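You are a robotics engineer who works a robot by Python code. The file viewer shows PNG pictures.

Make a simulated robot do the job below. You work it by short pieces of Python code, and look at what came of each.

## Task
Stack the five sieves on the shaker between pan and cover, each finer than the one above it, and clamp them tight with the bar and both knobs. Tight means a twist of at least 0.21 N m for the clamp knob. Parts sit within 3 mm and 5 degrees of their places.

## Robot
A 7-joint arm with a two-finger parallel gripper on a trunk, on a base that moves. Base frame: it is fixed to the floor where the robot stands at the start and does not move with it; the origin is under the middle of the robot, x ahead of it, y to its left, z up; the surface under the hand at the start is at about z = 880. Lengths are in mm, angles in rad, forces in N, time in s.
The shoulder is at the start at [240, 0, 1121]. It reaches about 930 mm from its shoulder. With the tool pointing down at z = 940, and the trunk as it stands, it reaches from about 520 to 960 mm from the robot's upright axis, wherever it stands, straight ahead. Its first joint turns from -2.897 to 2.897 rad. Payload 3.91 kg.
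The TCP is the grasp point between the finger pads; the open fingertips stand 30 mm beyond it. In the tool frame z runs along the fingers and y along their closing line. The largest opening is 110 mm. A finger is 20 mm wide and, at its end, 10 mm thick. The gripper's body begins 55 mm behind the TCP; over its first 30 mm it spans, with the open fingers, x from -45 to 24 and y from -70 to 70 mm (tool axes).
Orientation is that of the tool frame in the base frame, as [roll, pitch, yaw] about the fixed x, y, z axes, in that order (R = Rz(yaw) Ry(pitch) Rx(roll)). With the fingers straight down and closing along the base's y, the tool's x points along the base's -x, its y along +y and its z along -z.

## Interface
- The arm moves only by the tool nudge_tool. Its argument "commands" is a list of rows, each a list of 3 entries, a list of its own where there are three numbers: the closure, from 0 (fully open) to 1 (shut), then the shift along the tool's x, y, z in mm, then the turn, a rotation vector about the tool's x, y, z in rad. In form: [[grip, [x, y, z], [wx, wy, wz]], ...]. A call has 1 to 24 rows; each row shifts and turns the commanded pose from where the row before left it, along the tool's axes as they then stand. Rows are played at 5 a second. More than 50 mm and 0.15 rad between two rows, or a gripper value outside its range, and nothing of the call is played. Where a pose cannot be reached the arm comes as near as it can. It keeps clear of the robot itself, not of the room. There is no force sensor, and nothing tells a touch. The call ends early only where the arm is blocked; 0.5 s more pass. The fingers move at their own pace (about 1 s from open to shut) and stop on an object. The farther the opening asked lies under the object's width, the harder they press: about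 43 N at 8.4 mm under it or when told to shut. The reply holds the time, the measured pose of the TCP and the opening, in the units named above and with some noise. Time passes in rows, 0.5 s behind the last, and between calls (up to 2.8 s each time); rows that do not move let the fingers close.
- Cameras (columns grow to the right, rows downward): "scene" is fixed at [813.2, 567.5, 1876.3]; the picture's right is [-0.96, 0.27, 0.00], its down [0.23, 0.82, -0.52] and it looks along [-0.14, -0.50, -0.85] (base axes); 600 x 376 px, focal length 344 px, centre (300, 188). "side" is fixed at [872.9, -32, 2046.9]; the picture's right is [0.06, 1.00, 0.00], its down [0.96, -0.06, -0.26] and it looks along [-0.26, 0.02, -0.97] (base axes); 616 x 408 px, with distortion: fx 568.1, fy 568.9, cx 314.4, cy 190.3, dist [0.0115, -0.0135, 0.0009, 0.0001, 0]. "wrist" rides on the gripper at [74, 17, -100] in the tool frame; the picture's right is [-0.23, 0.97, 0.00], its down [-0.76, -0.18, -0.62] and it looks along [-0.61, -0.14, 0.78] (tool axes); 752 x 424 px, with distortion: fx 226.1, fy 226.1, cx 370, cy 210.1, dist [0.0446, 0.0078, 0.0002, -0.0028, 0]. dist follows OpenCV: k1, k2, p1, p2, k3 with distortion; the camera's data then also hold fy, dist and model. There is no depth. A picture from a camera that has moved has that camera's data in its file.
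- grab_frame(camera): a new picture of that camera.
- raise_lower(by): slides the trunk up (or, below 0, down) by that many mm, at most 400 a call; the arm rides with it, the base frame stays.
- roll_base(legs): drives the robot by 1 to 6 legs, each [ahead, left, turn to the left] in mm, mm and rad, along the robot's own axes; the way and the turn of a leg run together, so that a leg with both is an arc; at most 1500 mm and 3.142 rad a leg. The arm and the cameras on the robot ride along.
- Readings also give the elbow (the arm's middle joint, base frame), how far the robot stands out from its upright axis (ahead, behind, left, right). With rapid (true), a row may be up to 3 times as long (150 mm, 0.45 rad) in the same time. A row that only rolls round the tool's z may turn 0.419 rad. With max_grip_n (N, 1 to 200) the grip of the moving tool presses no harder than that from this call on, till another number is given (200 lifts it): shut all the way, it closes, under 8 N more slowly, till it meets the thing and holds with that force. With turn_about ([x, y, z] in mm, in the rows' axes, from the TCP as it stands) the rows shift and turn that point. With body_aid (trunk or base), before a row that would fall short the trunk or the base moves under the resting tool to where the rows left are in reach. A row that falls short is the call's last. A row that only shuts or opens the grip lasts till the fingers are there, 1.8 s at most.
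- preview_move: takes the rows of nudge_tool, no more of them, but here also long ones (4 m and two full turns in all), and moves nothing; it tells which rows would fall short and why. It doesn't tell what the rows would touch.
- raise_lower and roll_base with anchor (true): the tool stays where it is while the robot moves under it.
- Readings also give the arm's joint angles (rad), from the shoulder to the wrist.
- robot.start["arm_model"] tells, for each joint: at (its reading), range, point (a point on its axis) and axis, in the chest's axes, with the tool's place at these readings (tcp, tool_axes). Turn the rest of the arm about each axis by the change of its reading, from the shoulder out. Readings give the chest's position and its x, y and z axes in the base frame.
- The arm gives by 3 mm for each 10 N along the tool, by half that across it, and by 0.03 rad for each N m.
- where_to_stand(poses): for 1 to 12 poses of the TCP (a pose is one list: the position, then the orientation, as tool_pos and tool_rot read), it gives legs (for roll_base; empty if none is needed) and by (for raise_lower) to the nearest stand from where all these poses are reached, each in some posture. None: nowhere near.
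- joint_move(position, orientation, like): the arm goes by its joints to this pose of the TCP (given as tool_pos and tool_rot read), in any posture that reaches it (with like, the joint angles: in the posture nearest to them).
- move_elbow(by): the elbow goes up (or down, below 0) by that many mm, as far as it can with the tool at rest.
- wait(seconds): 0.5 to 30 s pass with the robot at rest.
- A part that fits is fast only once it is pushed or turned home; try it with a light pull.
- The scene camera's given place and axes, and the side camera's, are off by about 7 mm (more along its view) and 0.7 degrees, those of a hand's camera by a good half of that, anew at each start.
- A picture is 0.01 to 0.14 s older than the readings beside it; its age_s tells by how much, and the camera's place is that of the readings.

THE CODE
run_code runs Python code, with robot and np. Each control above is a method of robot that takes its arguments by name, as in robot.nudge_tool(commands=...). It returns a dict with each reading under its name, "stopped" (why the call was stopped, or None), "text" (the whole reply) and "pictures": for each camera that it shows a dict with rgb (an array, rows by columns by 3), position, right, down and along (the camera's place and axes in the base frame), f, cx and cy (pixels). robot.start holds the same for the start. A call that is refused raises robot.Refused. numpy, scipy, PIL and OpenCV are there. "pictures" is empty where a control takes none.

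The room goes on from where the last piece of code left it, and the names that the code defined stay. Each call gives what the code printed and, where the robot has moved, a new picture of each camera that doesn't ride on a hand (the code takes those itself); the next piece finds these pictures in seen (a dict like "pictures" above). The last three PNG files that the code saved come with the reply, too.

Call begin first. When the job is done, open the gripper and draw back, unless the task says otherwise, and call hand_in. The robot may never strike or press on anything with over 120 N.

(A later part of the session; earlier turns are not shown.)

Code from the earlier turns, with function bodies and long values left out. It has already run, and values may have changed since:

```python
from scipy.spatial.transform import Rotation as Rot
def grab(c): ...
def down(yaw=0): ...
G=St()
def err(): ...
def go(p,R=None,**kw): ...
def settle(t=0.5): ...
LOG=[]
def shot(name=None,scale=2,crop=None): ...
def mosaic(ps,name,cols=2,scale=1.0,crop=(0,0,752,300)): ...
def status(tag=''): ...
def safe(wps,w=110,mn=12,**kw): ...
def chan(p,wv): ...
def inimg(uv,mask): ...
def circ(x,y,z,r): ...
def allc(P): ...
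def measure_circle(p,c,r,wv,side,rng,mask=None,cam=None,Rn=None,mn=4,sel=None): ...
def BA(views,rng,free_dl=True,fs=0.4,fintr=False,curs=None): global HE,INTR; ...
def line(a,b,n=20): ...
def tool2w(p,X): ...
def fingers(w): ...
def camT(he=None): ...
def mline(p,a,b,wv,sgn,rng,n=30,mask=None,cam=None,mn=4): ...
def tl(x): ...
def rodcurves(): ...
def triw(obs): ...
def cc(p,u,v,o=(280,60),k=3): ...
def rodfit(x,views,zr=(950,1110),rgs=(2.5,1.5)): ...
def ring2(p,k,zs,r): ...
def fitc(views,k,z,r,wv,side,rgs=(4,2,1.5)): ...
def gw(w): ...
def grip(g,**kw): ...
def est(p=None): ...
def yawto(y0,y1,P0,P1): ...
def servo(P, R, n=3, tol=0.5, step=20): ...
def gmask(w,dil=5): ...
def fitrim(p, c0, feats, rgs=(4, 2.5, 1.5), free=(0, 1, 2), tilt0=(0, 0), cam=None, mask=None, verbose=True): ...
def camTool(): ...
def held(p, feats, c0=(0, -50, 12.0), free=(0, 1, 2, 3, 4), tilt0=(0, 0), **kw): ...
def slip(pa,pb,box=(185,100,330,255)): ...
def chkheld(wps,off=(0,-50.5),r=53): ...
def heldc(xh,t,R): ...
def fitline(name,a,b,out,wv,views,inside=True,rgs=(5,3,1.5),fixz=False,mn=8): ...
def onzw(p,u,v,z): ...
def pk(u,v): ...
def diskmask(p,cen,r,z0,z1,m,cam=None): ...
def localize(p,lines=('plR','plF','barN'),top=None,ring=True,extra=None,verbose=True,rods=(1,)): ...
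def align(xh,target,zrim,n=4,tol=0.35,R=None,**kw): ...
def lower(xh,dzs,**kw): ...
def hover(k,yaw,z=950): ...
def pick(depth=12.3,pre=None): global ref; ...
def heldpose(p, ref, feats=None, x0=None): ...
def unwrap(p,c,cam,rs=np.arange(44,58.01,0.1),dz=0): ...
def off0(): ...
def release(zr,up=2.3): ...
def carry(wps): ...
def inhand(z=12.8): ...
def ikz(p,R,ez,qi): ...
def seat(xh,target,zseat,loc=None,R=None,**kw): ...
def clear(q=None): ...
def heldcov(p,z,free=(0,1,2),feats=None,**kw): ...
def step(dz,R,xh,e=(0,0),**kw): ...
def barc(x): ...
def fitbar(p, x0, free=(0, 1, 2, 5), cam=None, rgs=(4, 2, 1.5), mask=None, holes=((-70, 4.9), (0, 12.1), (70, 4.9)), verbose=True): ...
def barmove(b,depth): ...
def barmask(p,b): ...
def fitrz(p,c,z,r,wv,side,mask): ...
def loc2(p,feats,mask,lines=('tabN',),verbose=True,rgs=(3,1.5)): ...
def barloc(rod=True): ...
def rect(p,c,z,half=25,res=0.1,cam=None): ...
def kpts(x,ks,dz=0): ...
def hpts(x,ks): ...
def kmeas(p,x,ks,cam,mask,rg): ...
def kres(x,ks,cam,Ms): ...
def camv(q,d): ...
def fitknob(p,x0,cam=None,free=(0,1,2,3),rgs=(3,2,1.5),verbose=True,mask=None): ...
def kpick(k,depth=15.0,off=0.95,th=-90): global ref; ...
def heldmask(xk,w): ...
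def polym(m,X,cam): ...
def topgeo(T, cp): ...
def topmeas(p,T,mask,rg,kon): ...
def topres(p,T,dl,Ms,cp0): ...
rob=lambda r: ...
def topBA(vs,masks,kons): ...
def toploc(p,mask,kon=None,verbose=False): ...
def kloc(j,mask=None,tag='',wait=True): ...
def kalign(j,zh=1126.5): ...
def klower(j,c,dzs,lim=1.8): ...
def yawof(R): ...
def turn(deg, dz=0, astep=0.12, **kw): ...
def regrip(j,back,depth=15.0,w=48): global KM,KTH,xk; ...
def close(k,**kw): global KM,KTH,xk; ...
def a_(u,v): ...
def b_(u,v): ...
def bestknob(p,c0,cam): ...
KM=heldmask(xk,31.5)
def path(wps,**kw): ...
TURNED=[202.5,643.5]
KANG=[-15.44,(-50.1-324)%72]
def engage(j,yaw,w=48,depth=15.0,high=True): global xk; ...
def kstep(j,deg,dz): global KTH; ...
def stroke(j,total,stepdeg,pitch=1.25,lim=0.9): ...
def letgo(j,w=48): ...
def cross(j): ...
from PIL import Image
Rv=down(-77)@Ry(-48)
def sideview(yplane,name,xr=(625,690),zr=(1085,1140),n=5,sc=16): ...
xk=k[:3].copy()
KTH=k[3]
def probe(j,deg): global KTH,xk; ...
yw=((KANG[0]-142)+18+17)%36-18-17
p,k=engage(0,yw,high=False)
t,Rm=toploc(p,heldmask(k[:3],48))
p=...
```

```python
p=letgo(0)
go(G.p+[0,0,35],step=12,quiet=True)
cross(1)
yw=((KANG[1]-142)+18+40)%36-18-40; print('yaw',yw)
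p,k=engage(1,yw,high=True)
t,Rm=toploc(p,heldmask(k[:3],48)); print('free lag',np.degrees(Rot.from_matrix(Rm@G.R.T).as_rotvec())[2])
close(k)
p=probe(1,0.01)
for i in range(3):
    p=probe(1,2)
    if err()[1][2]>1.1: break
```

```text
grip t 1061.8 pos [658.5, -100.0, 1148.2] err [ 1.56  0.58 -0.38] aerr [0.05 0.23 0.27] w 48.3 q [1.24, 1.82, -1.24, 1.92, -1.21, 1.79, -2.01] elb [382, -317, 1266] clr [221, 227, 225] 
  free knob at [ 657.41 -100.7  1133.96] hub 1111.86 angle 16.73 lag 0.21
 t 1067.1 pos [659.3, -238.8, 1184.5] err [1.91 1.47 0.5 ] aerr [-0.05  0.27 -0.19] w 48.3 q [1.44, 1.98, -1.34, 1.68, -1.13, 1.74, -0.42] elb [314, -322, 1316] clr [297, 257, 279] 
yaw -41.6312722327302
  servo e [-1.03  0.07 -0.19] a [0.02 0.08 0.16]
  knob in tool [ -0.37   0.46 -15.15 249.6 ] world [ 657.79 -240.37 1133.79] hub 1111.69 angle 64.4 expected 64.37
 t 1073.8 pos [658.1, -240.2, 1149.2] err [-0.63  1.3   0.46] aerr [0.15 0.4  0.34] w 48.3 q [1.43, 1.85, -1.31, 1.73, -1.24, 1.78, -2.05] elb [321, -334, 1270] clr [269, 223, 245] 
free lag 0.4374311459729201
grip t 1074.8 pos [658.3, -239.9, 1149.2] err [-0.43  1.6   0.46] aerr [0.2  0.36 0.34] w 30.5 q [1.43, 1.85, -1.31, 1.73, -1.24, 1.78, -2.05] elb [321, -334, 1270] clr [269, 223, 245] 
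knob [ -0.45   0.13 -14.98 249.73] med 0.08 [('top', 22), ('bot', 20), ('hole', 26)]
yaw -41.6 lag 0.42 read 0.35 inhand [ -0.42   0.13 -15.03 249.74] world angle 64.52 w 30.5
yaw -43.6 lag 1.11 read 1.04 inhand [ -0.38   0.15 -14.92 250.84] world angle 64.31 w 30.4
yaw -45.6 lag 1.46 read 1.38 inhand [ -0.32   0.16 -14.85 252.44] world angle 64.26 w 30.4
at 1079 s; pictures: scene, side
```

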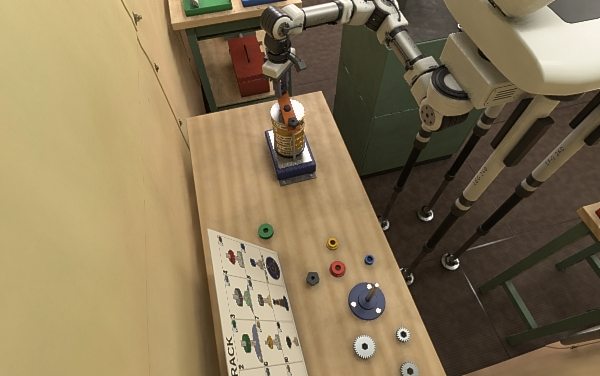

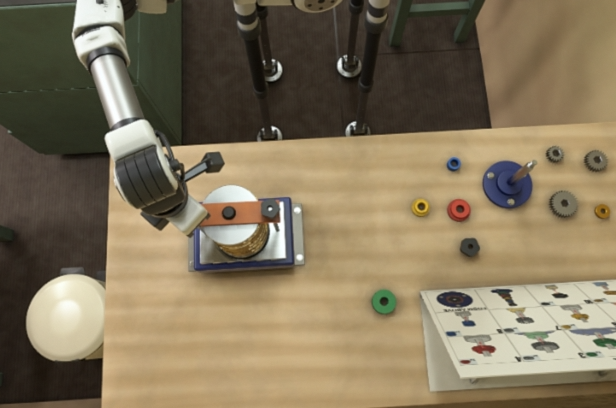

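```python
p=letgo(1)
go(G.p+[0,0,37],step=12,quiet=True)
cross(1)
y0=yawof(G.R)
safe(yawto(y0,-77,G.p,[657,-170,1195]),w=48,mn=-99,quiet=True); settle(); pa=shot()
safe([([657,20,1195],down(-77))],w=48,mn=-99,quiet=True); settle(); pb=shot()
safe([([657,20,1125],down(-77)),([657,-20,1125],Rv)],w=100,g=gw(100)); settle(1.0); pc=shot()
im=sideview(-92.0,'w2')
mosaic([pa,pb,pc],'w',cols=1,scale=1.5,crop=(100,0,652,270))
```

```text
grip t 1080.1 pos [658.1, -239.9, 1149.2] err [-0.61  1.61  0.46] aerr [0.22 0.43 0.52] w 48.3 q [1.44, 1.85, -1.31, 1.73, -1.24, 1.77, -1.99] elb [322, -335, 1270] clr [269, 223, 245] 
  free knob at [ 657.68 -240.32 1134.02] hub 1111.92 angle 64.33 lag 0.46
 t 1085.5 pos [659.1, -240.3, 1183.4] err [ 1.71 -0.03 -0.6 ] aerr [0.21 0.2  0.4 ] w 48.3 q [1.45, 1.99, -1.35, 1.68, -1.12, 1.73, -0.04] elb [314, -317, 1318] clr [299, 259, 281] 
 t 1092.8 pos [655.5, -18.0, 1124.6] err [-1.5  2.  -0.4] aerr [-0.11  0.16  0.05] w 99.5 q [0.78, 2.16, -1.62, 2.12, -1.51, 1.96, -0.58] elb [478, -187, 1364] clr [227, 290, 247] 
cam [ 646.11  105.9  1140.59]
at 1094 s; pictures: scene, side, w2.png, w.png
```

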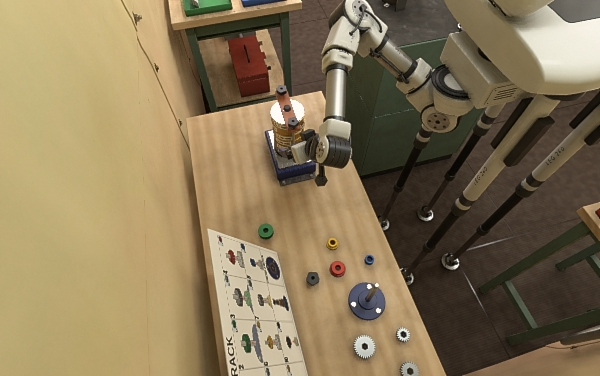

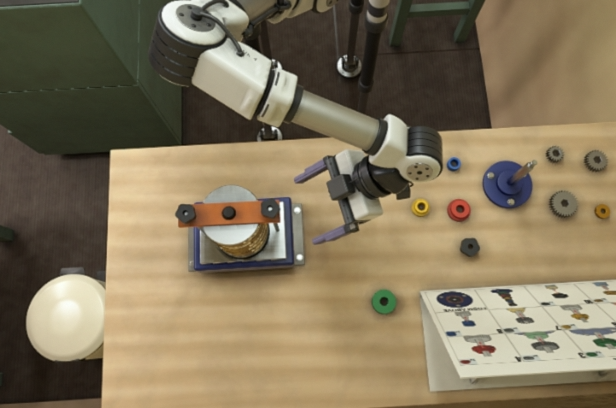

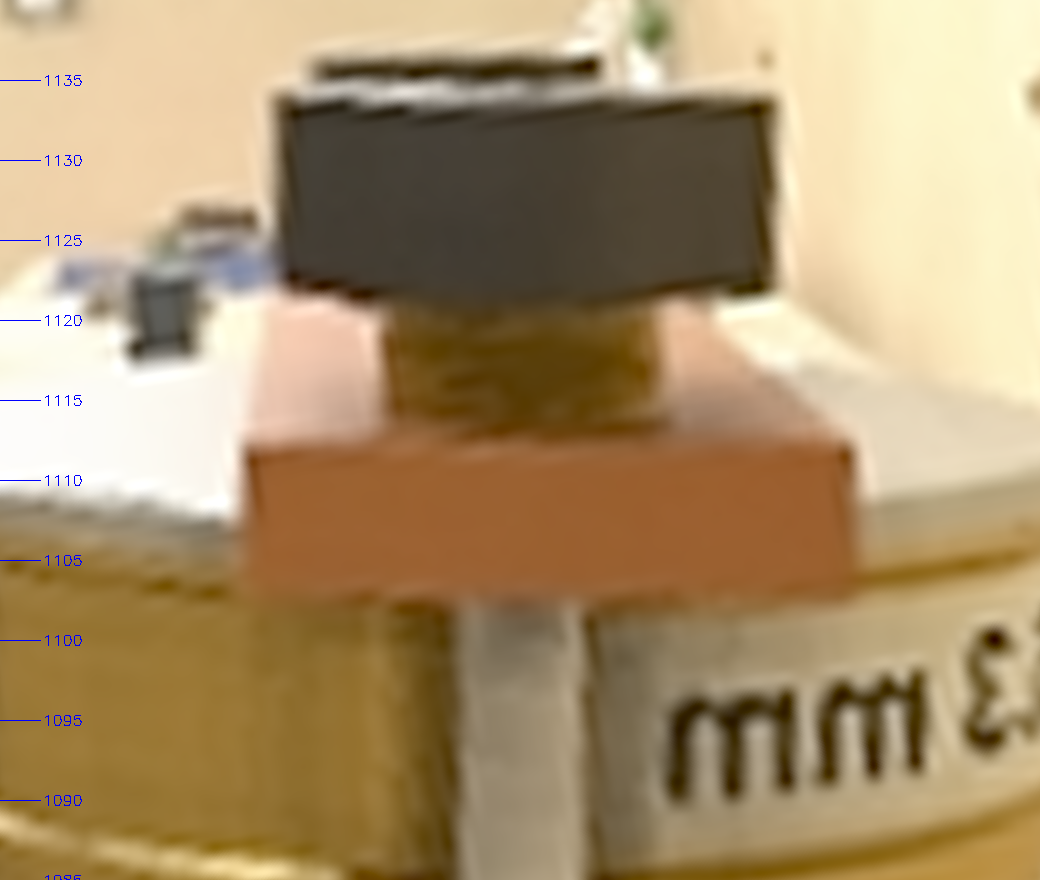

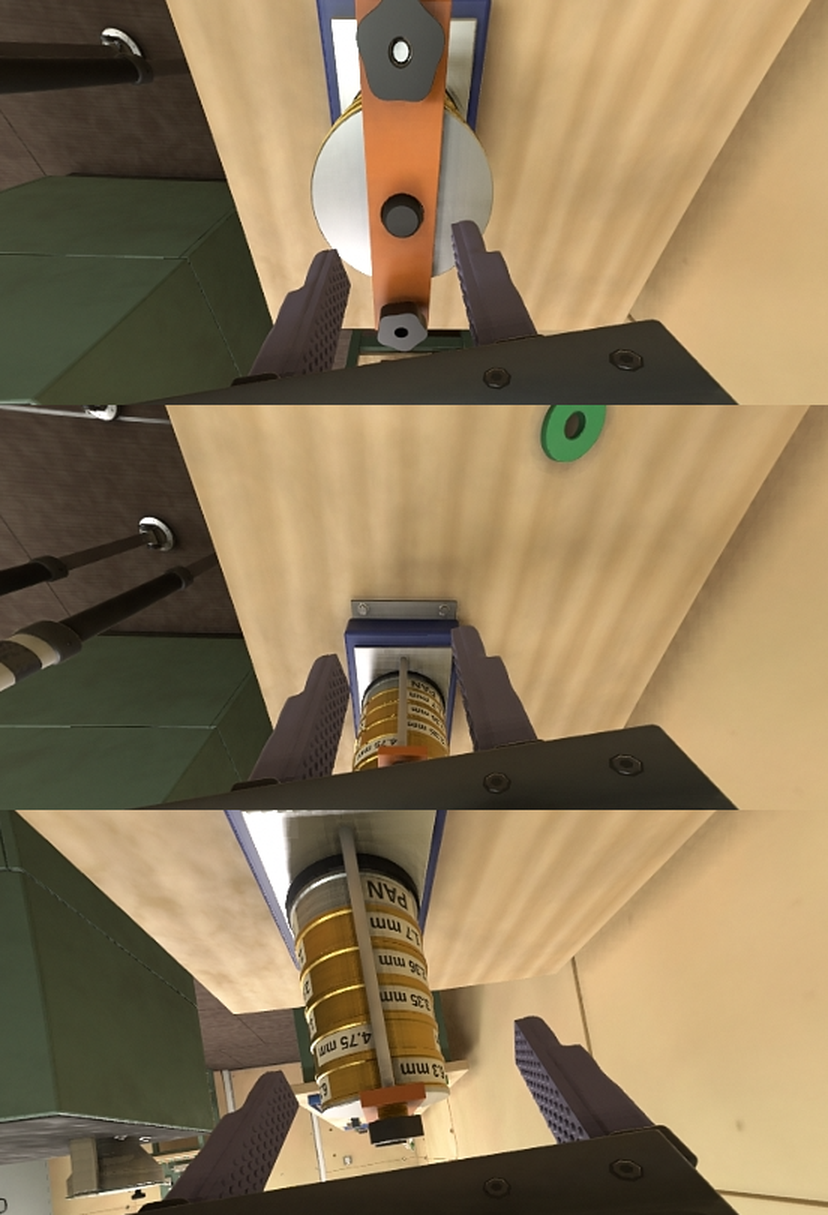

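```python
safe([([657,30,1135],down(-77)),([640,70,1230],down(-77))],w=110,g=0.0); settle(2.0); status()
s1=grab('scene'); s2=grab('side')
A=np.hstack([robot.start['pictures']['side']['rgb'],s2['rgb']]); Image.fromarray(A).save('cmp.png')
```

```text
t 1096.4 pos [636.3, 67.8, 1230.3] err [-3.7 -2.2  0.3] aerr [0.01 0.21 0.48] w 109.5 q [0.9, 2.0, -1.14, 1.86, -1.01, 1.82, -0.67] elb [462, -230, 1328] clr [276, 280, 270] 
 t 1098.4 pos [636.2, 67.7, 1230.0] err [-3.8 -2.3  0. ] aerr [0.01 0.21 0.48] w 109.5 q [0.9, 2.0, -1.14, 1.86, -1.01, 1.82, -0.67] elb [462, -230, 1328] clr [276, 280, 270]
at 1098 s; pictures: scene, side, cmp.png
```

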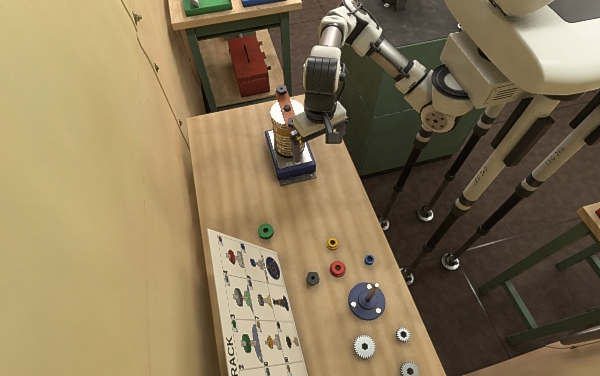

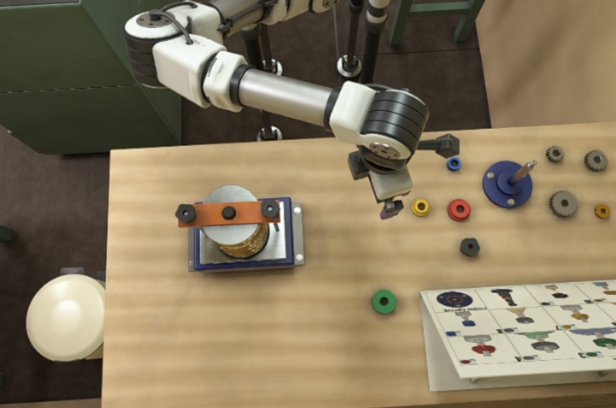

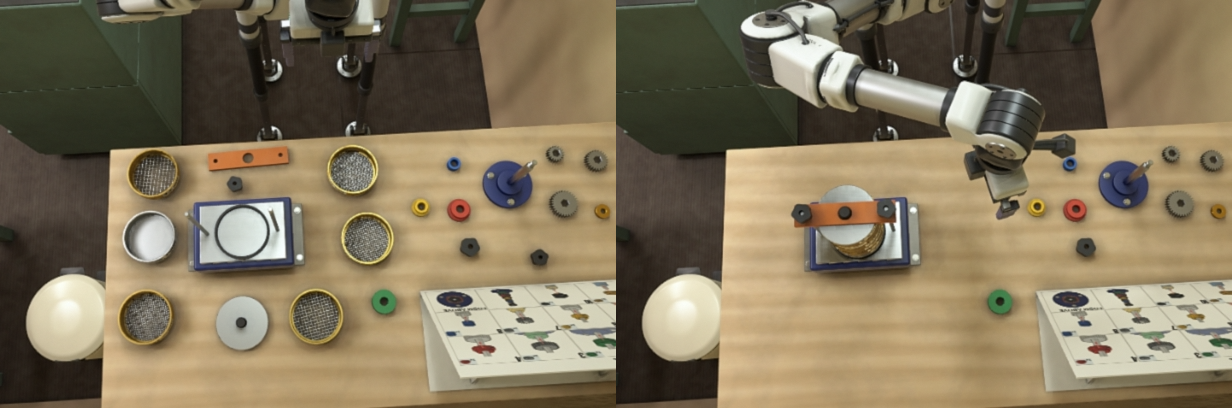

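Request:
hand_in()

```text
Handed in.
```

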